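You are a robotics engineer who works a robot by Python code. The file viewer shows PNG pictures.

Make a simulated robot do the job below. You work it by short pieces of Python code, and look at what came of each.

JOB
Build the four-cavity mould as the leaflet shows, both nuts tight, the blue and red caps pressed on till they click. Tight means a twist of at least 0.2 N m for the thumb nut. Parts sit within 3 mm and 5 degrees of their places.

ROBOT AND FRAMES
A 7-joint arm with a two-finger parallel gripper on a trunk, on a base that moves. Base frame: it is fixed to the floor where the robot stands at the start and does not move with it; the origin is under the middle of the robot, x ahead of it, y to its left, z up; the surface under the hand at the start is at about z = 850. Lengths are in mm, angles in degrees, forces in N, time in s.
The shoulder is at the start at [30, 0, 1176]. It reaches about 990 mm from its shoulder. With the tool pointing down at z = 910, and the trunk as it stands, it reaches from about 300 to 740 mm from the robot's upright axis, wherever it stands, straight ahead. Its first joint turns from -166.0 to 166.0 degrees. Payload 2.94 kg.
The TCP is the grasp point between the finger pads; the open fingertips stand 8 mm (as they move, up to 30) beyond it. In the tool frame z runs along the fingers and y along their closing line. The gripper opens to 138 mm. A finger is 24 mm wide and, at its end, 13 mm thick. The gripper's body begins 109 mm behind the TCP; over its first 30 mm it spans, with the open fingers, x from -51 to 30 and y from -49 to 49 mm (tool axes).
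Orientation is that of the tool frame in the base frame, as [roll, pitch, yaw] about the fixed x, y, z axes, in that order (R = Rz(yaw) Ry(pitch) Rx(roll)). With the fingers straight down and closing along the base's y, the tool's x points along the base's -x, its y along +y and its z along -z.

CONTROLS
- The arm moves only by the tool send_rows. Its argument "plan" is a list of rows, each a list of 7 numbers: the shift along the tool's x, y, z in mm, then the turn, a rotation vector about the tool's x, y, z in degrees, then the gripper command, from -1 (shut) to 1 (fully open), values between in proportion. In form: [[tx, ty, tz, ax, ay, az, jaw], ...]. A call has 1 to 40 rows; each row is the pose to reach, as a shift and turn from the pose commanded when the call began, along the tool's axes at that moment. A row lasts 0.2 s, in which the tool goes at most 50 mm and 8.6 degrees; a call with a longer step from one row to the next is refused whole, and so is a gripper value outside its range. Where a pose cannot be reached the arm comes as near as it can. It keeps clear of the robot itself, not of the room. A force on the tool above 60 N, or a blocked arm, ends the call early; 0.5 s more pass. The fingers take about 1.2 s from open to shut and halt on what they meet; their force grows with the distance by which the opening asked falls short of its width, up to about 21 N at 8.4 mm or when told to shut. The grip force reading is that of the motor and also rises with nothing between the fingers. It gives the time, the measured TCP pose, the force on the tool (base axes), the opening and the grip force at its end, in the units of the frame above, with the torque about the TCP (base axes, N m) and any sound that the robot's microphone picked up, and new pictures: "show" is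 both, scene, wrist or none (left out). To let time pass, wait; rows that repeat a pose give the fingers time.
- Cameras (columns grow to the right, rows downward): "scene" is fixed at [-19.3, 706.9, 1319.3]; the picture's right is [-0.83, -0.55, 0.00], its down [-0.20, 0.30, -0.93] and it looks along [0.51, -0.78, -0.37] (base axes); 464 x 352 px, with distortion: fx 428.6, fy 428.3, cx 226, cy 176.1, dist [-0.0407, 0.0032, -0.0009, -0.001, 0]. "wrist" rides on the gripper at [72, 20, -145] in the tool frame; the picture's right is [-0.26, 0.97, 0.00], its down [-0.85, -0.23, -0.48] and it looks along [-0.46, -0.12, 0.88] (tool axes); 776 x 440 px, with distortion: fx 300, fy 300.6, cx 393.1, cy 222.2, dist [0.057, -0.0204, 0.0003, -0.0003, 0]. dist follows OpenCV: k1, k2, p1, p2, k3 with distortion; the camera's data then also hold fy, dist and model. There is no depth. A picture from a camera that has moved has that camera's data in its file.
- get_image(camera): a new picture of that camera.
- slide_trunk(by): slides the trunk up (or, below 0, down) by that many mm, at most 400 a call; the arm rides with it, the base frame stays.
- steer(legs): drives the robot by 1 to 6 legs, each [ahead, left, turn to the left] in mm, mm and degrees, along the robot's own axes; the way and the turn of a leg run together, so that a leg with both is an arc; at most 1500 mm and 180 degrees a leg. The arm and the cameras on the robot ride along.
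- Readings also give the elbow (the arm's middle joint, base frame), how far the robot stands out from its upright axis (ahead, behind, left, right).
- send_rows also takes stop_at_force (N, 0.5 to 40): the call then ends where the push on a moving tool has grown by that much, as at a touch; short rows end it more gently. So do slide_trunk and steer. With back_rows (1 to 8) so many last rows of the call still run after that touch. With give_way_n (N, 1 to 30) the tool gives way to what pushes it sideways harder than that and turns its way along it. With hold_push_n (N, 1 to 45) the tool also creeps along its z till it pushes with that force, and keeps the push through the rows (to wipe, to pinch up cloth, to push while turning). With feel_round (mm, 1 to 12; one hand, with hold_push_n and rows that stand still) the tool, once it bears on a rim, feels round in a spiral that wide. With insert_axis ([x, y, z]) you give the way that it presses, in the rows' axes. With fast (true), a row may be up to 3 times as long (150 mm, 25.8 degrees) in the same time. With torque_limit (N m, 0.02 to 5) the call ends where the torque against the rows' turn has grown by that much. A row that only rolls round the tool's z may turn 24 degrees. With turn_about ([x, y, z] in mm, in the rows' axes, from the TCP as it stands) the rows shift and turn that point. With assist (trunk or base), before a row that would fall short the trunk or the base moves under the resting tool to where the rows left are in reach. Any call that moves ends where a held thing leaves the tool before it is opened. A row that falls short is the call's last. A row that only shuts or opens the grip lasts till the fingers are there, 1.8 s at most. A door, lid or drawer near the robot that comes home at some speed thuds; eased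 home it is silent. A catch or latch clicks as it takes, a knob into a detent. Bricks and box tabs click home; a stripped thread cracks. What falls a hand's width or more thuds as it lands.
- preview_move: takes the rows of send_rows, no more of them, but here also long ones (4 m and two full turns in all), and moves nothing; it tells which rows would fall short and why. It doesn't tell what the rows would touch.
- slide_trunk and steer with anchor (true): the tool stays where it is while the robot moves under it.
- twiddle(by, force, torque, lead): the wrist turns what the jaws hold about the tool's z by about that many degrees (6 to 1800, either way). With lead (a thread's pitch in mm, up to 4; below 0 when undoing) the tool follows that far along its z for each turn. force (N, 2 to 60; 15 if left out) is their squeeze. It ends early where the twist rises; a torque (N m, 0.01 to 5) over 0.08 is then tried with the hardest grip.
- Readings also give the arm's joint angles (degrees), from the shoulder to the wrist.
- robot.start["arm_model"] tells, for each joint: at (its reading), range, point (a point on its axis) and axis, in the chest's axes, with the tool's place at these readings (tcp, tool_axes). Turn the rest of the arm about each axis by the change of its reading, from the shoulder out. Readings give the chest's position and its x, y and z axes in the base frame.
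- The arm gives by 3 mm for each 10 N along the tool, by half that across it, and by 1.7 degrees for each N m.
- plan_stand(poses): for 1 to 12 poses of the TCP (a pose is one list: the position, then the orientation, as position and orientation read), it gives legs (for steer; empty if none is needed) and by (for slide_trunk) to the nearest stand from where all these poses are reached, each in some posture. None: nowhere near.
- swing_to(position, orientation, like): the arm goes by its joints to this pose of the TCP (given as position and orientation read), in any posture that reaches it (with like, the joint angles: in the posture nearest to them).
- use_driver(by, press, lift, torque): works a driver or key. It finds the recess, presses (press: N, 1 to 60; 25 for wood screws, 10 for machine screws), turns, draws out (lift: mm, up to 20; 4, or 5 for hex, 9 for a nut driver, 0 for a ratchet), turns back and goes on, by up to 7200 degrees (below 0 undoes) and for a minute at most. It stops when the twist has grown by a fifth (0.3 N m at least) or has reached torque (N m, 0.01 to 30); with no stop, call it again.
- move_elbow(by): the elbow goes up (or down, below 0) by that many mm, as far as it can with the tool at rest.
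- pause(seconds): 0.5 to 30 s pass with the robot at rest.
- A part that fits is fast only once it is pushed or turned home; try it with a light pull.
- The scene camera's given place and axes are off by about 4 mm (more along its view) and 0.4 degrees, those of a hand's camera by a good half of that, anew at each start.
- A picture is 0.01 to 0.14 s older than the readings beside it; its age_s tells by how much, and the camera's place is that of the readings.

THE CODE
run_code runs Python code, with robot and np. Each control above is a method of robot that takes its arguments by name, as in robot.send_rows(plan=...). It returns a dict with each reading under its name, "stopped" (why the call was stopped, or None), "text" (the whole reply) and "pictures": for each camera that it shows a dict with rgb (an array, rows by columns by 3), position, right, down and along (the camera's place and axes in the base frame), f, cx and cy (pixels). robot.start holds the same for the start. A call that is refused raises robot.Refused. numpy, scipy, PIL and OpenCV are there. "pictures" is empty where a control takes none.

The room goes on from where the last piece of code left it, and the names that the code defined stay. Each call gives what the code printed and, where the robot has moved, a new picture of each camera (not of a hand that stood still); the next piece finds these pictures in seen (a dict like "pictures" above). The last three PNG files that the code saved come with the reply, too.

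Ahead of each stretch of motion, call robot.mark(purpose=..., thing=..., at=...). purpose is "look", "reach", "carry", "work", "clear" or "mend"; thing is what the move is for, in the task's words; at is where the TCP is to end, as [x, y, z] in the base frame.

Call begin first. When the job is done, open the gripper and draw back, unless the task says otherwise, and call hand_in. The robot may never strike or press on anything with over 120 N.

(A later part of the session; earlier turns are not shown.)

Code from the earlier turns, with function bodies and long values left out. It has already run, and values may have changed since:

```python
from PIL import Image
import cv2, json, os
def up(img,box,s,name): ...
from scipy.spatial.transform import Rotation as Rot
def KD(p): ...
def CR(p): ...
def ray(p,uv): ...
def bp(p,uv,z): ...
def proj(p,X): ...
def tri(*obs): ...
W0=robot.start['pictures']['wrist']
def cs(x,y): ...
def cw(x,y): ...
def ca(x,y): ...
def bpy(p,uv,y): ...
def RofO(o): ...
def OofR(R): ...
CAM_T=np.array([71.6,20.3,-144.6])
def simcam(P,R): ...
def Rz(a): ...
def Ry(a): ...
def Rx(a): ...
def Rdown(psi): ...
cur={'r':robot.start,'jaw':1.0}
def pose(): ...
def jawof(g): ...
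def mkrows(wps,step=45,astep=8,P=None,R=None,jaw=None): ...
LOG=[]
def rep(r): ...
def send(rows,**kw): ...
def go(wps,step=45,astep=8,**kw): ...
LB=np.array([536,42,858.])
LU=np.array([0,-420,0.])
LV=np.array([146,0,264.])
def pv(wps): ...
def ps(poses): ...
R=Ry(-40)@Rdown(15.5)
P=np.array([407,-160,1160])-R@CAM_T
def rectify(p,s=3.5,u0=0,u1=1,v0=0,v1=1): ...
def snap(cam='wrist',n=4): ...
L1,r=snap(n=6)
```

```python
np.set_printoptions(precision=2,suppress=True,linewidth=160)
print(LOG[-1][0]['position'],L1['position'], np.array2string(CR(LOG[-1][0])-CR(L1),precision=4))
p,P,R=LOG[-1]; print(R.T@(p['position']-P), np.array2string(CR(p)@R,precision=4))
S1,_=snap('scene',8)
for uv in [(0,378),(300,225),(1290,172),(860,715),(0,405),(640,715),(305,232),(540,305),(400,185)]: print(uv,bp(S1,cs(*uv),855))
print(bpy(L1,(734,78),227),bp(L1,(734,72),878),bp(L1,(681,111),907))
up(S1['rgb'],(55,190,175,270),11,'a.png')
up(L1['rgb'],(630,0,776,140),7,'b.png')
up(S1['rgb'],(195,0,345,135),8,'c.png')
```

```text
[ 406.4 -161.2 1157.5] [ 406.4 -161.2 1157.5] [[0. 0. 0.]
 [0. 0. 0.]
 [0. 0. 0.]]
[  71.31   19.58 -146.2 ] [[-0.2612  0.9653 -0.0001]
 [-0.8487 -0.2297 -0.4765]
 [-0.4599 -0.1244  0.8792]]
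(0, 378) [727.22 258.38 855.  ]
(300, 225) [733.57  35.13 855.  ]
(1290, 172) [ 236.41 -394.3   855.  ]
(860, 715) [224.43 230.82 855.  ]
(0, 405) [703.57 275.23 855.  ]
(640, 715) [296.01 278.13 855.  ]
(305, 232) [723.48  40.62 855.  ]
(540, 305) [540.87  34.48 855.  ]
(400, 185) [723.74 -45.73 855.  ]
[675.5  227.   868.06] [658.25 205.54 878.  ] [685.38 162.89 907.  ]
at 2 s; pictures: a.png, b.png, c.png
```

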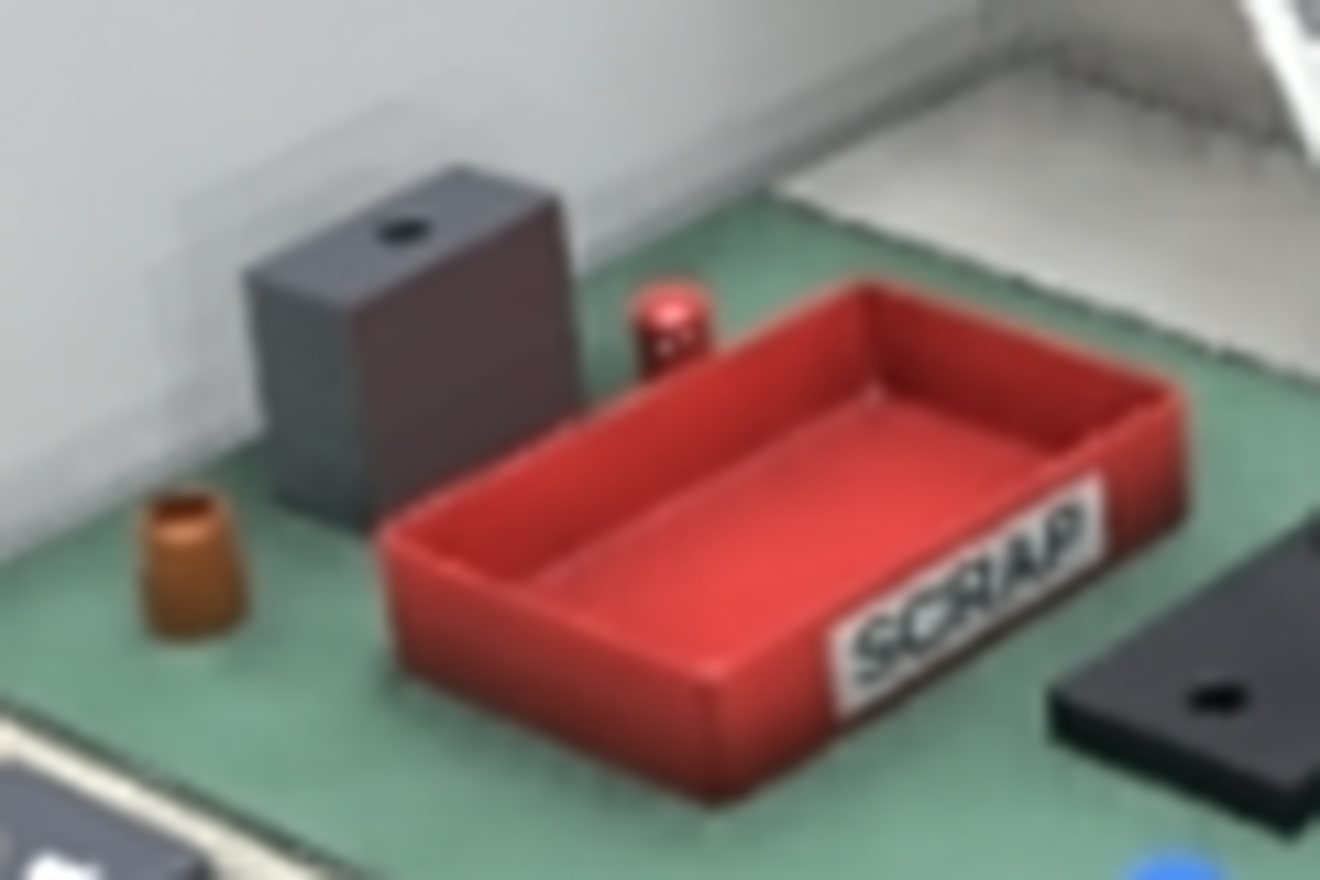

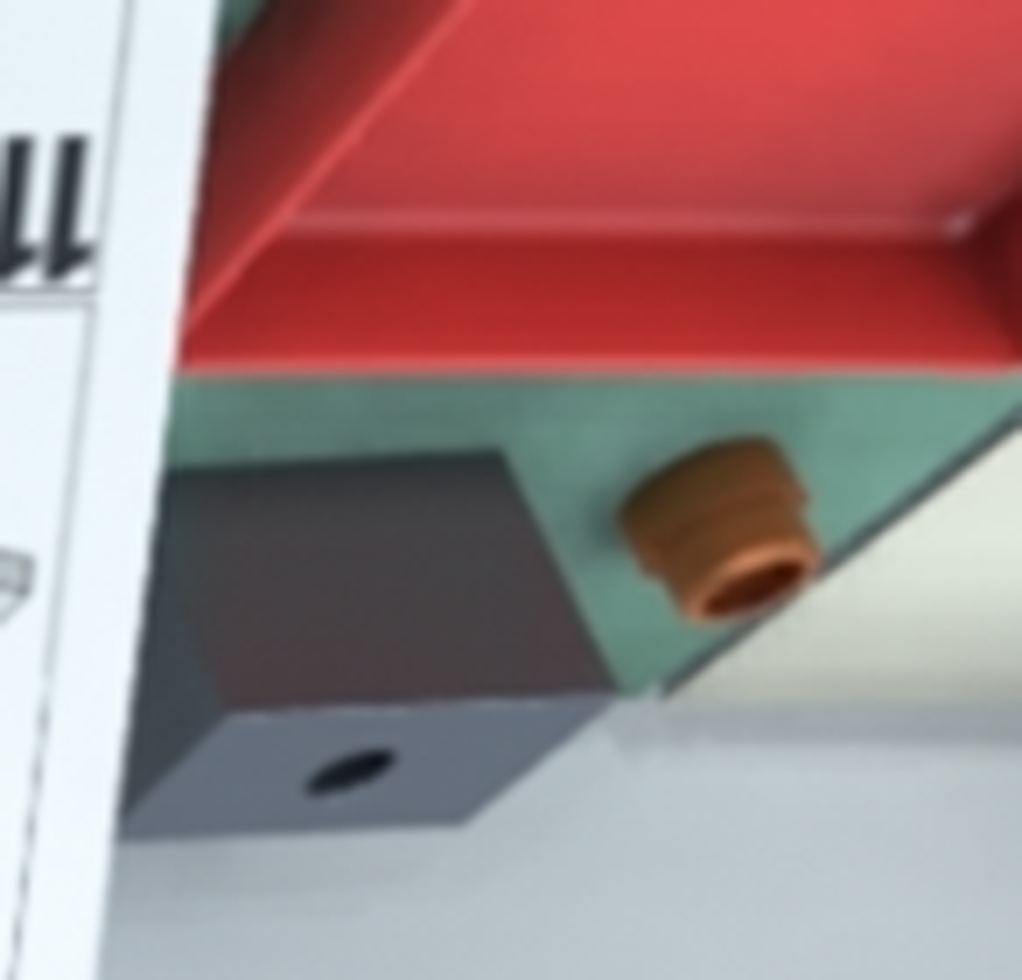

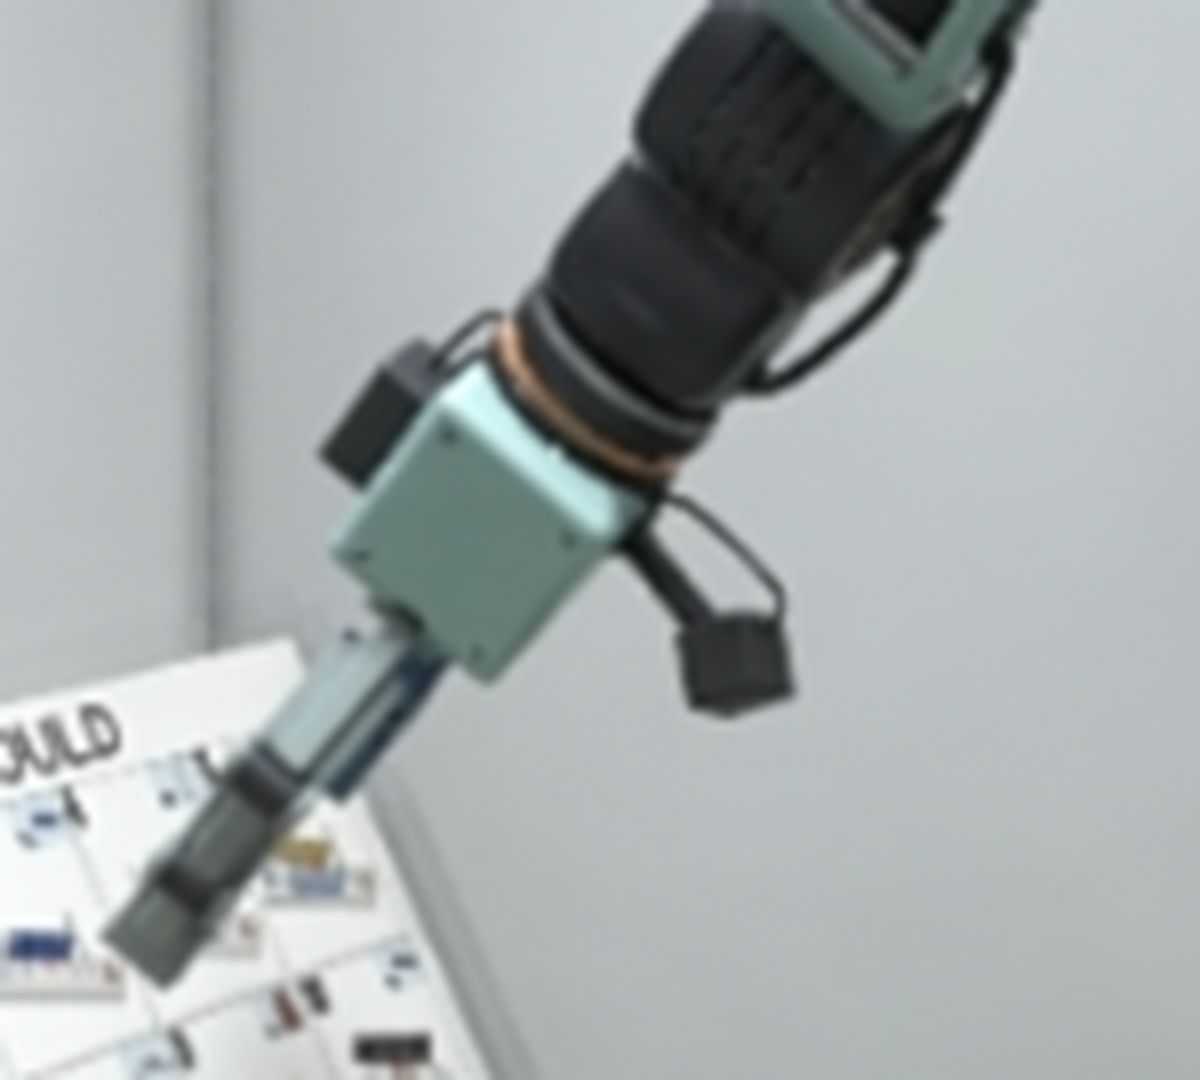

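```python
for uv in [(323,10),(335,50),(347,88)]: print('floor line',bp(W0,uv,0),bp(W0,uv,60))
for y in (-400,-420,-440,-470): print(y,bpy(S1,(221.5,40),y))
def c1(x,y): return ((x+.5)/11-.5+55,(y+.5)/11-.5+190)
def c2(x,y): return ((x+.5)/7-.5+630,(y+.5)/7-.5)
print('block hole',tri((S1,c1(403,230)),(L1,c2(351,772))))
print('block c1',tri((S1,c1(355,308)),(L1,c2(622,690))))
print('block c2',tri((S1,c1(556,197)),(L1,c2(226,713))))
print('block c3',tri((S1,c1(245,273)),(L1,c2(466,825))))
print('bush',tri((S1,c1(186,505)),(L1,c2(755,585))))
print('bin',tri((S1,c1(870,280)),(L1,c2(160,372))))
for z in (868,871,874): print('cap',bp(S1,c1(672,298),z))
print(L1['rgb'].shape); up(L1['rgb'],(0,0,200,440),2.5,'a.png')
```

```text
floor line [  -8.59 -407.6     0.  ] [   0.6  -398.31   60.  ]
floor line [ 114.71 -409.59    0.  ] [ 118.27 -400.21   60.  ]
floor line [ 246.99 -409.39    0.  ] [ 244.5  -400.02   60.  ]
-400 [ 731.81 -400.   1231.2 ]
-420 [ 745.38 -420.   1229.61]
-440 [ 758.95 -440.   1228.02]
-470 [ 779.31 -470.   1225.63]
block hole (array([691.45, 167.31, 904.23]), [array([0.9, 1.2]), array([-0.3,  3. ])])
block c1 (array([673.93, 194.07, 903.41]), [array([0.8, 1.1]), array([-0.3,  2.9])])
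block c2 (array([679.7 , 138.11, 903.03]), [array([0.9, 1.2]), array([-0.3,  3.2])])
block c3 (array([703.45, 196.8 , 903.99]), [array([0.7, 1.1]), array([-0.2,  2.4])])
bush (array([680.51, 232.57, 875.49]), [array([1. , 1.3]), array([-0.4,  3.3])])
bin (array([634.28,  98.31, 881.78]), [array([0.6, 0.6]), array([-0.2,  2.1])])
cap [687.06 107.01 868.  ]
cap [682.36 110.99 871.  ]
cap [677.67 114.98 874.  ]
(440, 776, 3)
at 2 s; pictures: a.png
```

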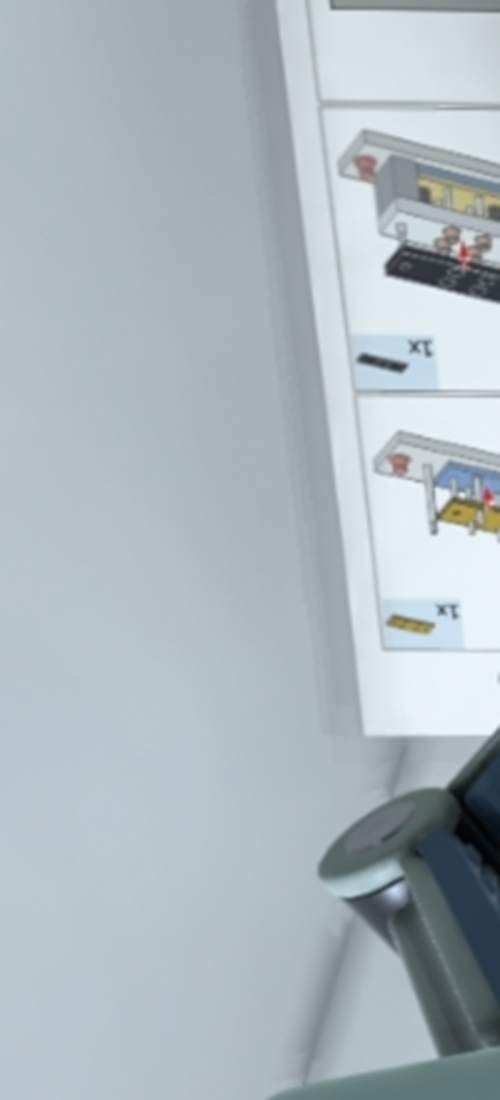

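```python
al=np.array([-0.4598,-0.1245,0.8793]); al/=np.linalg.norm(al); rt=np.cross([0,0,1.],al); rt/=np.linalg.norm(rt)
if rt[1]<0: rt=-rt
CAM_R=np.array([rt,np.cross(al,rt),al]); CAM_T=np.array([72,20,-145.]); print(np.array2string(CAM_R,precision=4))
def campose(p):
    R=CR(p).T@CAM_R; return np.array(p['position'])-R@CAM_T,R
print(campose(W0)[0],OofR(campose(W0)[1]),campose(L1)[0],OofR(campose(L1)[1]),OofR(Ry(-40)@Rdown(15.5)))
CMD={'P':np.array([557.0,-160.4,1097.1])+np.array([0.2,0.2,-0.2]),'R':Ry(-40)@Rdown(15.5)}
def send(rows,**kw):
    r=robot.send_rows(plan=rows,**kw); cur['jaw']=rows[-1][6]
    l=np.array(rows[-1]); CMD['P']=CMD['P']+CMD['R']@l[:3]; CMD['R']=CMD['R']@Rot.from_rotvec(l[3:6],degrees=True).as_matrix()
    rep(r); P,R=pose()
    print('  meas-cmd',P-CMD['P'],Rot.from_matrix(R@CMD['R'].T).as_rotvec(degrees=True))
    if 'wrist' in r.get('pictures',{}):
        P2,R2=campose(r['pictures']['wrist']); print('  cam-derived',P2,OofR(R2))
    return r
def go(wps,step=45,astep=8,**kw):
    return send(mkrows(wps,step,astep,P=CMD['P'],R=CMD['R']),**kw)
robot.mark(purpose='reach',thing='blue cap',at=[449,213,890])
r=go([((500,20,1050),Ry(-18)@Rdown(-15),0.3),((455,195,975),Rdown(-50),jawof(40))],show='both')
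V1,_=snap(); up(V1['rgb'],(0,0,776,440),2,'a.png')
```

```text
[[-0.2614  0.9652 -0.    ]
 [-0.8487 -0.2298 -0.4763]
 [-0.4598 -0.1245  0.8793]]
[ 264.48 -224.41 1166.99] [-179.97   -0.01 -179.94] [ 556.55 -161.99 1093.74] [-167.09   37.91 -160.09] [-167.36   38.27 -160.1 ]
t: 4.4 | position: [452.5, 193.2, 973.1] | orientation: [-180.0, 0.2, 129.9] | wrist_force: [-0.4, 0.2, 0.0] | torque: [0.02, -0.05, -0.01] | finger_gap: 39.8 | gripper_force: 0.0 | joint angles: [-57.9, 35.4, -42.4, 108.5, 31.0, 48.3, 49.5] | joints allow a turn about the tool's z of: [150.0, -300.0] | trunk travel left (down, up): [-397.0, 57.0]
  meas-cmd [-2.5 -1.8 -1.9] [-0.15 -0.13 -0.1 ]
  cam-derived [452.83 192.33 971.53] [-179.77    0.27  129.9 ]
at 4 s; pictures: scene, wrist, a.png
```

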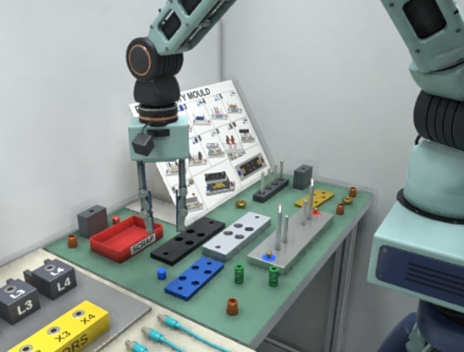

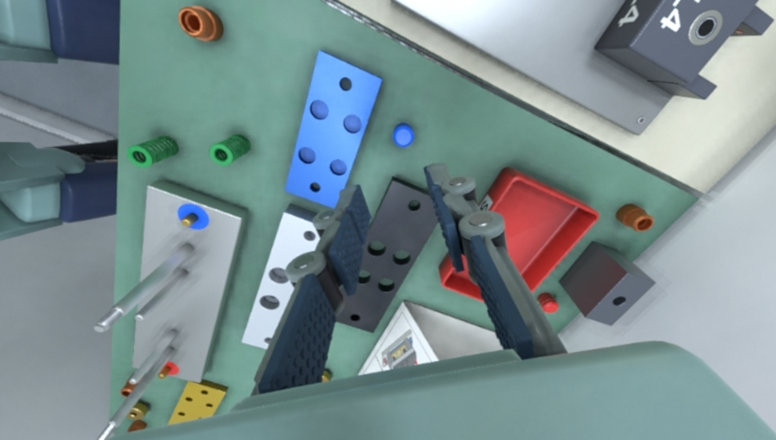

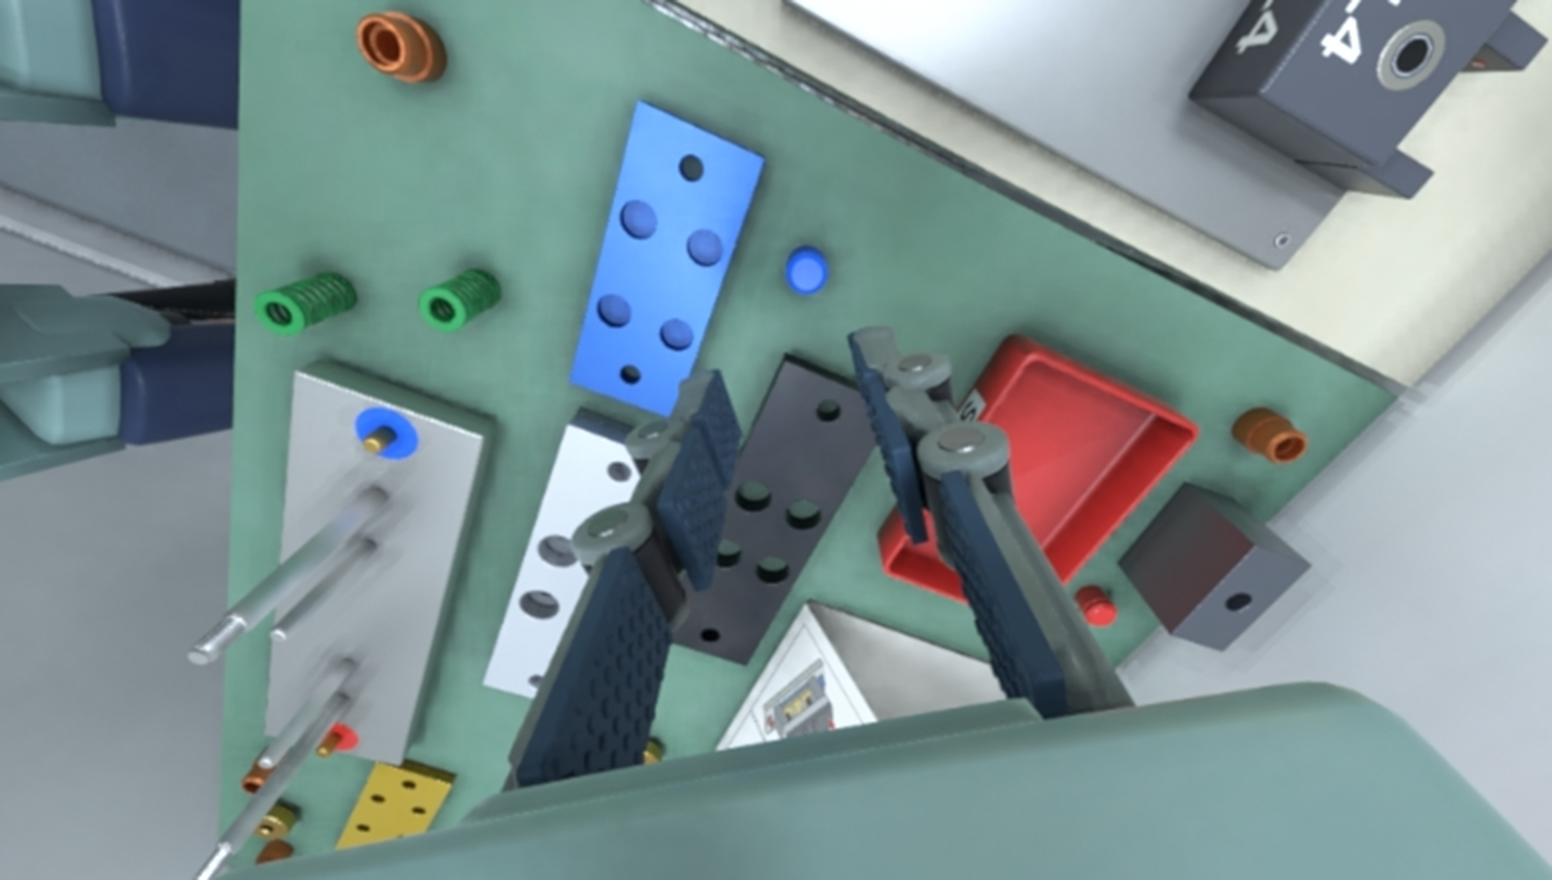

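```python
TC=dict(W0); TC['position']=CAM_T.copy(); TC['right'],TC['down'],TC['along']=CAM_R
def bpa(p,uv,ax,val):
    d=ray(p,uv); o=np.array(p['position'],float); return o+d*(val-o[ax])/d[ax]
from PIL import ImageDraw
def crop(img,cx,cy,w,h,s,name=None,over=None,gamma=1.0,grid=10):
    # returns enlarged crop with tick labels in source pixel coordinates
    x0=int(round(cx-w/2)); y0=int(round(cy-h/2))
    M=np.array([[1/s,0,x0-.5+.5/s],[0,1/s,y0-.5+.5/s]])
    im=cv2.warpAffine(img,M,(int(w*s),int(h*s)),flags=cv2.INTER_CUBIC|cv2.WARP_INVERSE_MAP)
    if gamma!=1: im=(255*(im/255.)**gamma).astype(np.uint8)
    I=Image.fromarray(im); d=ImageDraw.Draw(I)
    f=lambda u,v:((u-x0+.5)*s-.5,(v-y0+.5)*s-.5)
    if grid:
        for u in range((x0//grid+1)*grid,x0+w,grid):
            X=f(u,0)[0]; d.line([X,0,X,8],fill=(255,255,0)); d.text((X+2,8),str(u),fill=(255,255,0))
        for v in range((y0//grid+1)*grid,y0+h,grid):
            Y=f(0,v)[1]; d.line([0,Y,8,Y],fill=(255,255,0)); d.text((10,Y-5),str(v),fill=(255,255,0))
    for o in (over or []):
        pts,col=o
        for u,v in np.atleast_2d(pts):
            X,Y=f(u,v); d.ellipse([X-1,Y-1,X+1,Y+1],fill=col)
    if name: I.save(name)
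    return np.array(I)
crop(V1['rgb'],400,220,200,160,7,'a.png',gamma=.7)
S2,_=snap('scene',6)
crop(S2['rgb'],165,200,110,180,6,'b.png')
for uv in [(358.3,185.3),(370,220),(424.8,167.3)]: print(bpa(TC,uv,0,12),bpa(TC,uv,0,-12),bpa(TC,uv,1,-20),bpa(TC,uv,1,20))
```

```text
[ 12.   -18.36  27.84] [-12.   -33.71  96.98] [  9.44 -20.    35.22] [  72.   20. -145.]
[ 12.    -7.28 -22.81] [-12.   -18.2   26.07] [-15.96 -20.    34.14] [  72.   20. -145.]
[12.   23.45 29.23] [-12.    24.84  98.93] [  766.8    -20.   -2162.61] [  72.   20. -145.]
at 4 s; pictures: a.png, b.png
```

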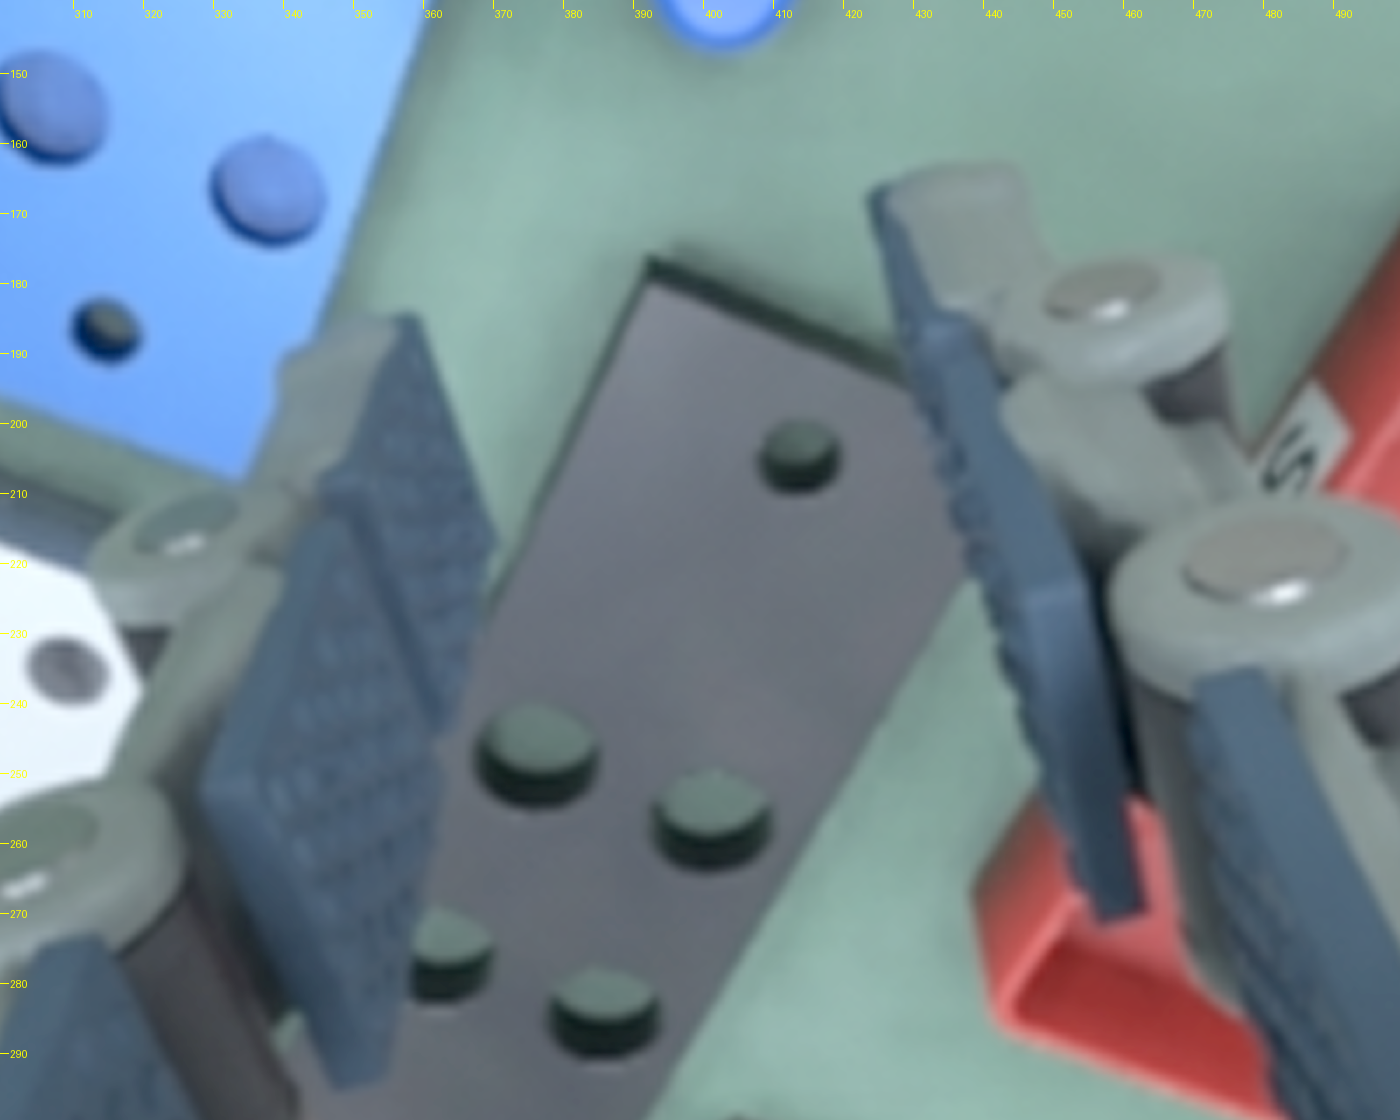

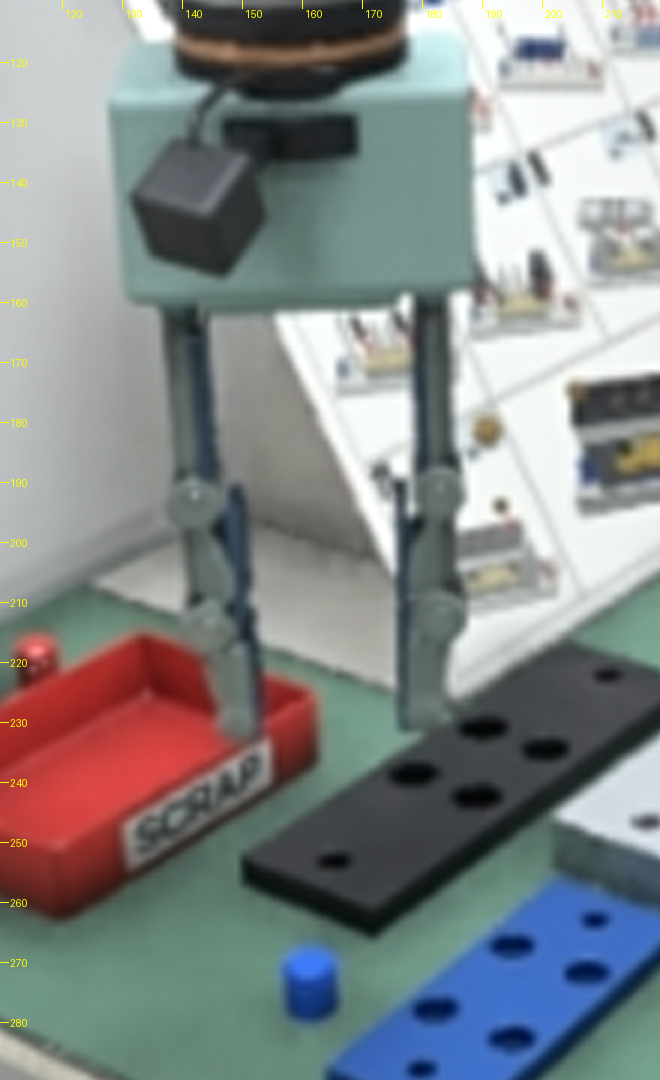

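```python
from scipy.ndimage import map_coordinates, gaussian_filter1d
from scipy.optimize import least_squares
def samp(img,uv):
    uv=np.asarray(uv); sh=uv.shape[:-1]; u=uv.reshape(-1,2)
    f=img.astype(np.float32)
    o=np.stack([map_coordinates(f[...,c],[u[:,1],u[:,0]],order=1,mode='nearest') for c in range(3)],-1)
    return o.reshape(*sh,3)
def edgefind(img,uv,nrm,w=2.5,mode='first',thr=12):
    # profile from outside (+w) to inside (-w); returns offsets along nrm (px) and strengths
    t=np.arange(w+1,-w-1.01,-.2)
    C=samp(img,uv[:,None,:]+t[None,:,None]*nrm[:,None,:])
    G=np.linalg.norm(gaussian_filter1d(C,2.0,axis=1,order=1),axis=2)/.2
    off=np.full(len(uv),np.nan); st=np.zeros(len(uv))
    for i,g in enumerate(G):
        pk=[k for k in range(3,len(t)-3) if g[k]>=g[k-1] and g[k]>g[k+1] and g[k]>thr*.5]
        if not pk: continue
        m=max(g[k] for k in pk)
        if mode=='first': k=[k for k in pk if g[k]>.45*m][0]
        elif mode=='last': k=[k for k in pk if g[k]>.45*m][-1]
        elif mode=='near': k=min([k for k in pk if g[k]>.35*m],key=lambda k:abs(t[k]))
        else: k=max(pk,key=lambda k:g[k])
        a,b,c=g[k-1:k+2]; off[i]=t[k]-.2*.5*(a-c)/(a-2*b+c); st[i]=b
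    return off,st
def bpm(p,uv,z):
    K,D=KD(p); n=cv2.undistortPointsIter(np.array(uv,float)[:,None,:],K,D,None,None,(3,50,1e-9))[:,0]
    d=np.c_[n,np.ones(len(n))]@CR(p); o=np.array(p['position'],float); return o+d*((z-o[2])/d[:,2])[:,None]
def circ(X,r,a=None):
    a=np.linspace(0,2*np.pi,48,endpoint=False) if a is None else a
    return np.array(X)+r*np.c_[np.cos(a),np.sin(a),0*a]
def fitcirc(p,uv0,z,r,w=2.5,mode='first',arc=None,fixr=False,it=3):
    X=bp(p,uv0,z); a=np.linspace(0,2*np.pi,48,endpoint=False)
    if arc is not None:   # arc: degrees about the direction toward the camera
        d=np.array(p['position'])-X; a=np.arctan2(d[1],d[0])+np.radians(np.linspace(arc[0],arc[1],40))
    for k in range(it):
        q=proj(p,circ(X,r,a)); tq=proj(p,circ(X,r,a+.01))-q; n=np.c_[tq[:,1],-tq[:,0]]; n/=np.linalg.norm(n,axis=1)[:,None]
        n*=np.sign(np.sum(n*(q-proj(p,X)),1))[:,None]
        off,st=edgefind(p['rgb'],q,n,w if k==0 else min(w,1.5),mode); ok=~np.isnan(off)
        E=q[ok]+off[ok,None]*n[ok]; Y=bpm(p,E,z); sc_=np.linalg.norm(X-p['position'])/p['f']
        f=lambda v:(np.linalg.norm(Y[:,:2]-v[:2],axis=1)-(r if fixr else v[2]))/sc_
        s=least_squares(f,[X[0],X[1],r],loss='soft_l1',f_scale=.2); X=np.array([s.x[0],s.x[1],z]); r=r if fixr else s.x[2]
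    return dict(uv=proj(p,X),X=X,r=r,res=float(np.median(abs(s.fun))),E=E,M=proj(p,circ(X,r)))
def fitpoly(p,uvs,z,w=2.5,mode='max',skip=()):
    V=np.array([bp(p,u,z) for u in uvs]); n=len(V); EE=[]
    for k in range(2):
        Ls=[]; EE=[]; cen=proj(p,V.mean(0))
        for i in range(n):
            A,B=V[i],V[(i+1)%n]; t=np.linspace(.06,.94,30)[:,None]; X=A+(B-A)*t
            q=proj(p,X); tq=proj(p,X+(B-A)*.01)-q; nn=np.c_[tq[:,1],-tq[:,0]]; nn/=np.linalg.norm(nn,axis=1)[:,None]; nn*=np.sign(np.sum(nn*(q-cen),1))[:,None]
            off,st=edgefind(p['rgb'],q,nn,w if k==0 else 1.2,mode); ok=~np.isnan(off)
            E=q[ok]+off[ok,None]*nn[ok]; Y=bpm(p,E,z)[:,:2]; EE.append(E)
            d=(B-A)[:2]; th=np.arctan2(d[1],d[0])+np.pi/2; m=(A+B)[:2]/2
            s=least_squares(lambda v:(Y-m)@[np.cos(v[0]),np.sin(v[0])]-v[1],[th,0],loss='cauchy',f_scale=.2)
            nv=np.array([np.cos(s.x[0]),np.sin(s.x[0])]); Ls.append((nv,s.x[1]+m@nv))
        V=np.array([[*np.linalg.solve([Ls[i-1][0],Ls[i][0]],[Ls[i-1][1],Ls[i][1]]),z] for i in range(n)])
    return dict(uv=proj(p,V),X=V,E=np.vstack(EE))
def sheet(p,fits,name,s=10,w=30,cols=5,gamma=.8):
    tl=[]
    for k,f in fits.items():
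        im=crop(p['rgb'],*f['uv'],w,w,s,over=[(f['E'],(255,0,255)),(f['M'],(0,255,0)),(f['uv'],(255,0,0))],gamma=gamma)
        I=Image.fromarray(im); ImageDraw.Draw(I).text((5,w*s-14),f"{k} r={f['r']:.2f} e={f['res']:.2f}",fill=(255,255,0)); tl.append(np.array(I))
    while len(tl)%cols: tl.append(0*tl[0])
    Image.fromarray(np.vstack([np.hstack(tl[i:i+cols]) for i in range(0,len(tl),cols)])).save(name)
h=lambda x,y:((x+.5)/2-.5,(y+.5)/2-.5)
F1={k:fitcirc(V1,h(*uv),z,r) for k,(uv,z,r) in dict(bL=((691,167),861,4.2),bR=((630,375),861,4.2),b1=((638,219),861,6.5),b2=((705,246),861,6.5),b3=((613,310),861,6.5),b4=((676,334),861,6.5),
 kL=((828,410),864,4.7),kR=((710,635),864,4.7),k1=((753,495),864,8),k2=((803,514),864,8),k4=((772,569),864,8),gL=((619,471),872,4.7),g3=((539,604),872,9),
 bdisc=((386,433),869,12),blkL=((1238,602),904,4.5)).items()}
sheet(V1,F1,'a.png',w=36,s=8)
F0={k:fitcirc(W0,cw(*uv),z,r,w=2) for k,(uv,z,r) in dict(bL=((1386,353),861,4.2),bR=((1168,414),861,4.2),b1=((1328,340),861,6.5),b2=((1319,398),861,6.5),b3=((1232,369),861,6.5),b4=((1225,426),861,6.5),
 kL=((1193,573),864,4.7),gL=((1076,468),872,4.7),gR=((739,551),872,4.7),bdisc=((1036,260),869,12),rdisc=((514,414),869,12),yL=((431,519),859,4),yR=((261,543),859,4),y1=((379,501),859,4),y2=((387,551),859,4),y3=((303,512),859,4),y4=((313,561),859,4),blkR=((245,714),904,4.5),nut1=((641,699),865,4),nut2=((239,411),865,4)).items()}
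sheet(W0,F0,'b.png')
for F in (F1,F0):
    for k,f in F.items(): print(k,f['X'],round(f['r'],2),round(f['res'],2))
```

```text
bL [396.05 228.24 861.  ] 4.64 0.07
bR [400.1  137.07 861.  ] 4.47 0.04
b1 [383.35 201.87 861.  ] 7.37 0.08
b2 [411.07 203.04 861.  ] 7.39 0.13
b3 [385.08 162.22 861.  ] 7.24 0.09
b4 [412.87 163.53 861.  ] 7.3 0.1
kL [489.07 159.96 864.  ] 5.63 0.09
kR [491.38   3.54 864.  ] 5.07 0.1
k1 [476.14 101.25 864.  ] 9.01 0.13
k2 [503.81 101.62 864.  ] 8.97 0.13
k4 [504.32  62.17 864.  ] 8.89 0.16
gL [411.36  92.9  872.  ] 5.44 0.07
g3 [397.79  -4.83 872.  ] 10.08 0.1
bdisc [309.97  66.59 869.  ] 13.22 0.11
blkL [690.51 167.92 904.  ] 5.12 0.12
bL [390.98 229.93 861.  ] 4.15 0.04
bR [395.1  138.11 861.  ] 4.09 0.08
b1 [378.1  203.18 861.  ] 6.92 0.04
b2 [405.97 204.54 861.  ] 7.0 0.05
b3 [379.95 163.22 861.  ] 7.0 0.05
b4 [407.92 164.59 861.  ] 6.99 0.04
kL [484.17 159.45 864.  ] 4.89 0.06
gL [405.66  91.94 872.  ] 5.14 0.05
gR [406.27 -65.43 872.  ] 5.2 0.06
bdisc [304.25  67.7  869.  ] 13.07 0.28
rdisc [ 303.99 -165.7   869.  ] 15.13 0.3
yL [ 352.12 -214.81  859.  ] 4.16 0.08
yR [ 341.71 -305.86  859.  ] 4.32 0.05
y1 [ 335.39 -238.89  859.  ] 4.37 0.06
y2 [ 363.11 -242.12  859.  ] 4.3 0.07
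y3 [ 330.79 -278.59  859.  ] 4.29 0.05
y4 [ 358.67 -281.6   859.  ] 4.14 0.06
blkR [ 415.86 -333.63  904.  ] 4.76 0.08
nut1 [ 486.33 -123.43  865.  ] 4.07 0.11
nut2 [ 272.51 -292.74  865.  ] 4.31 0.09
at 4 s; pictures: a.png, b.png
```

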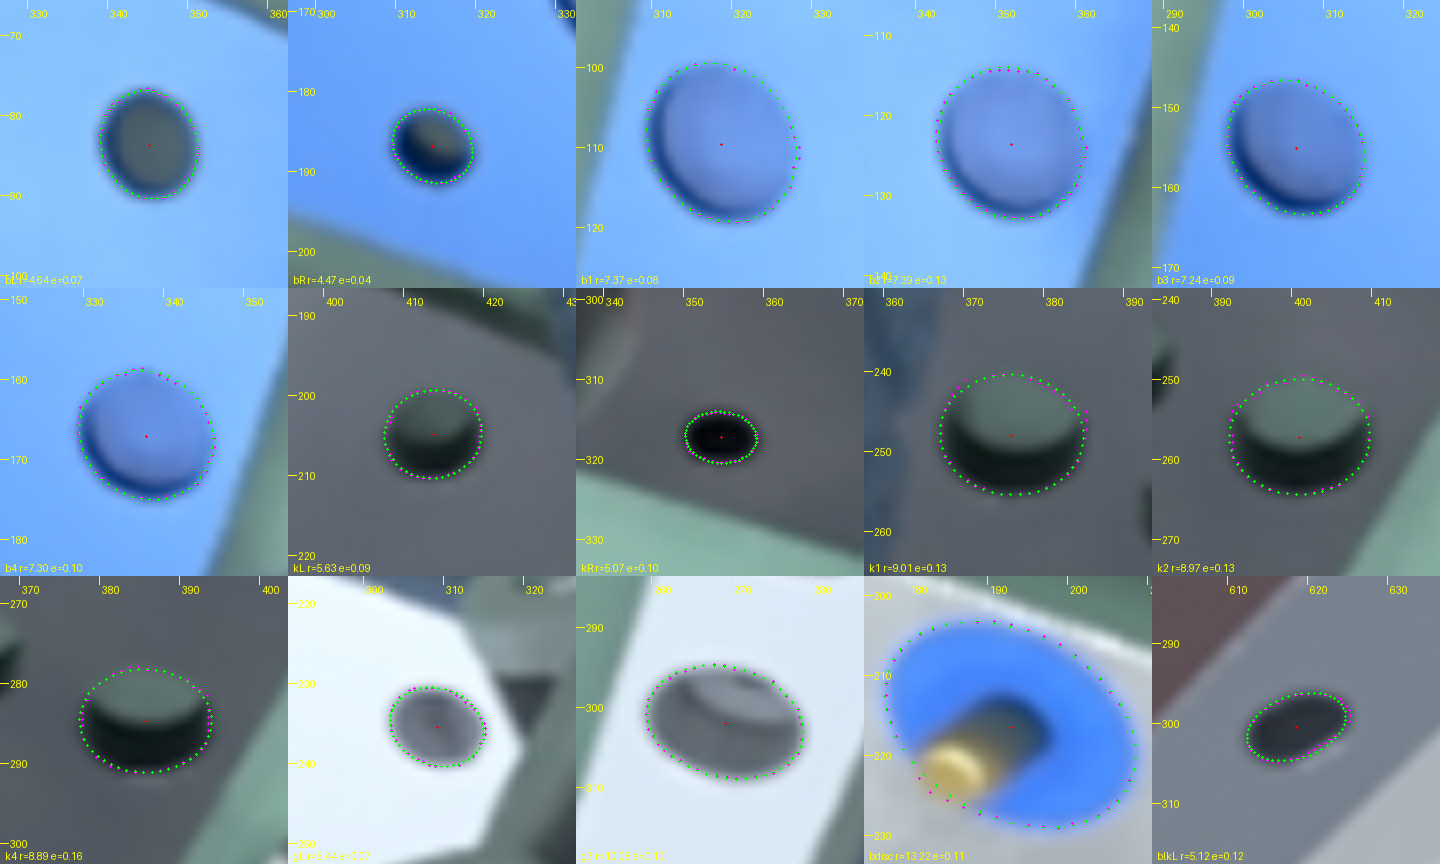

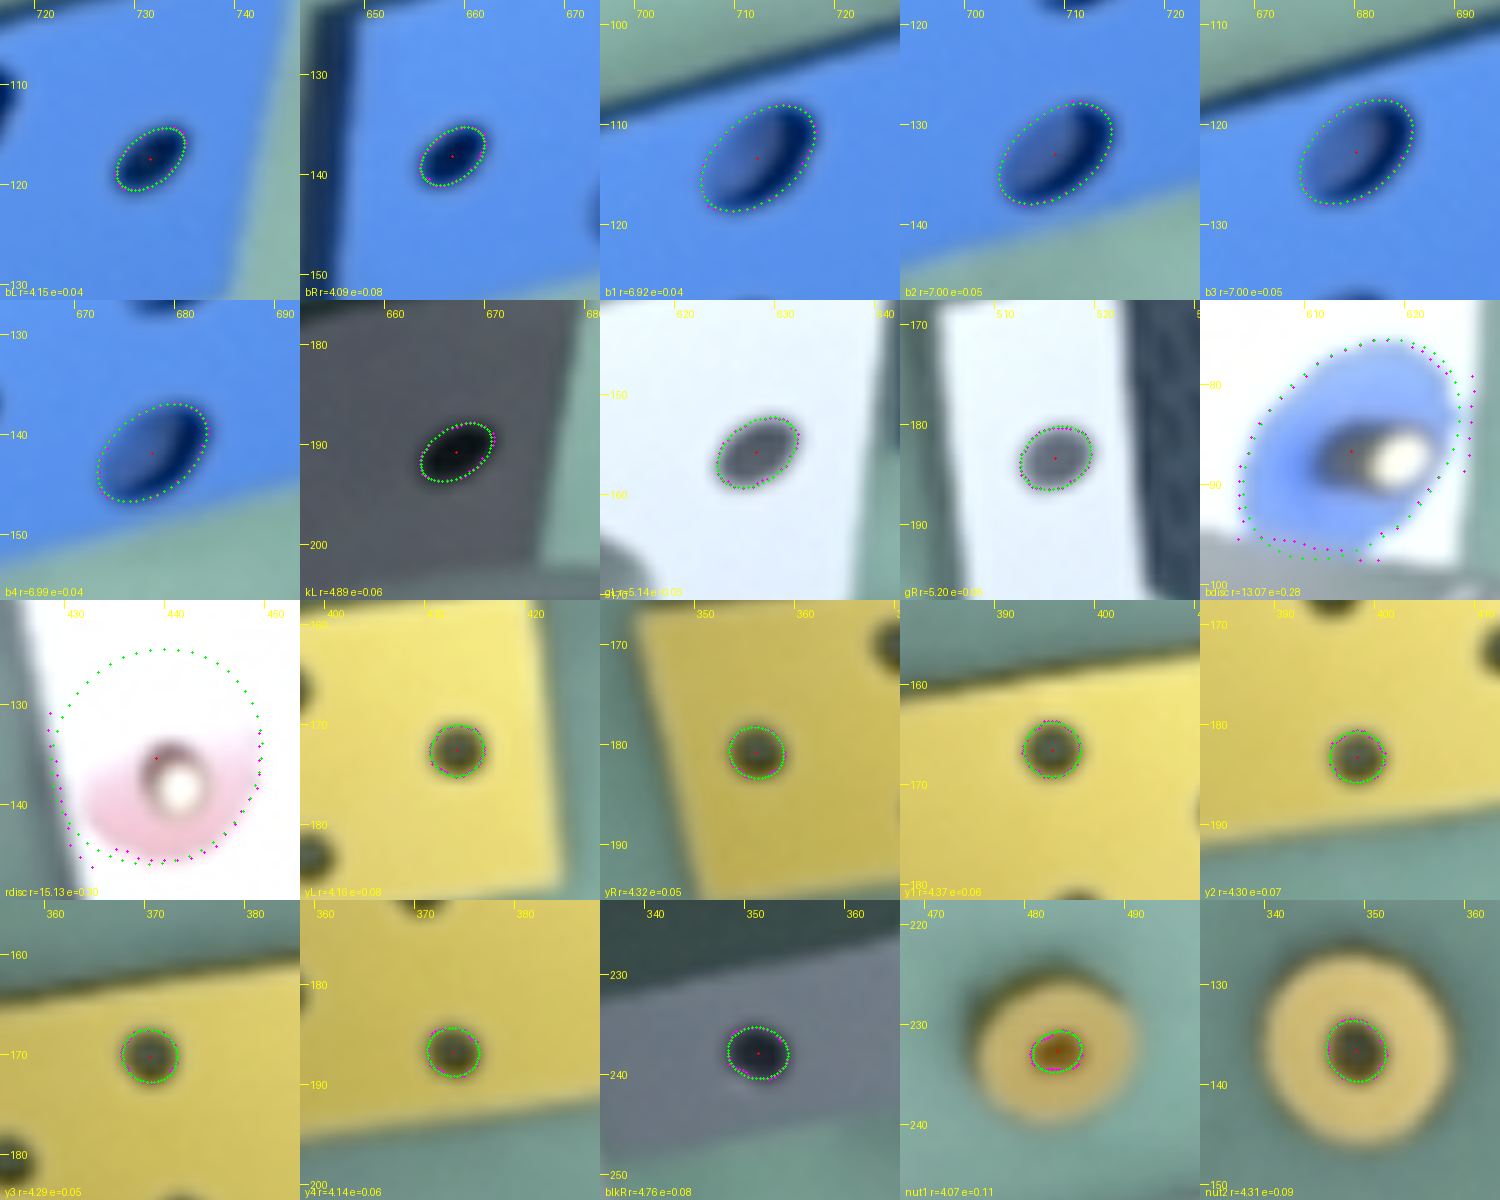

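```python
a=crop(L1['rgb'],240,290,130,160,7,gamma=.6); b=crop(L1['rgb'],590,220,150,160,7,gamma=.6)
Image.fromarray(np.hstack([a,b])).save('a.png')
a=crop(L1['rgb'],265,255,70,80,12,gamma=.6); b=crop(L1['rgb'],550,185,70,80,12,gamma=.6)
Image.fromarray(np.hstack([a,b])).save('b.png')
```

```text
at 4 s; pictures: a.png, b.png
```

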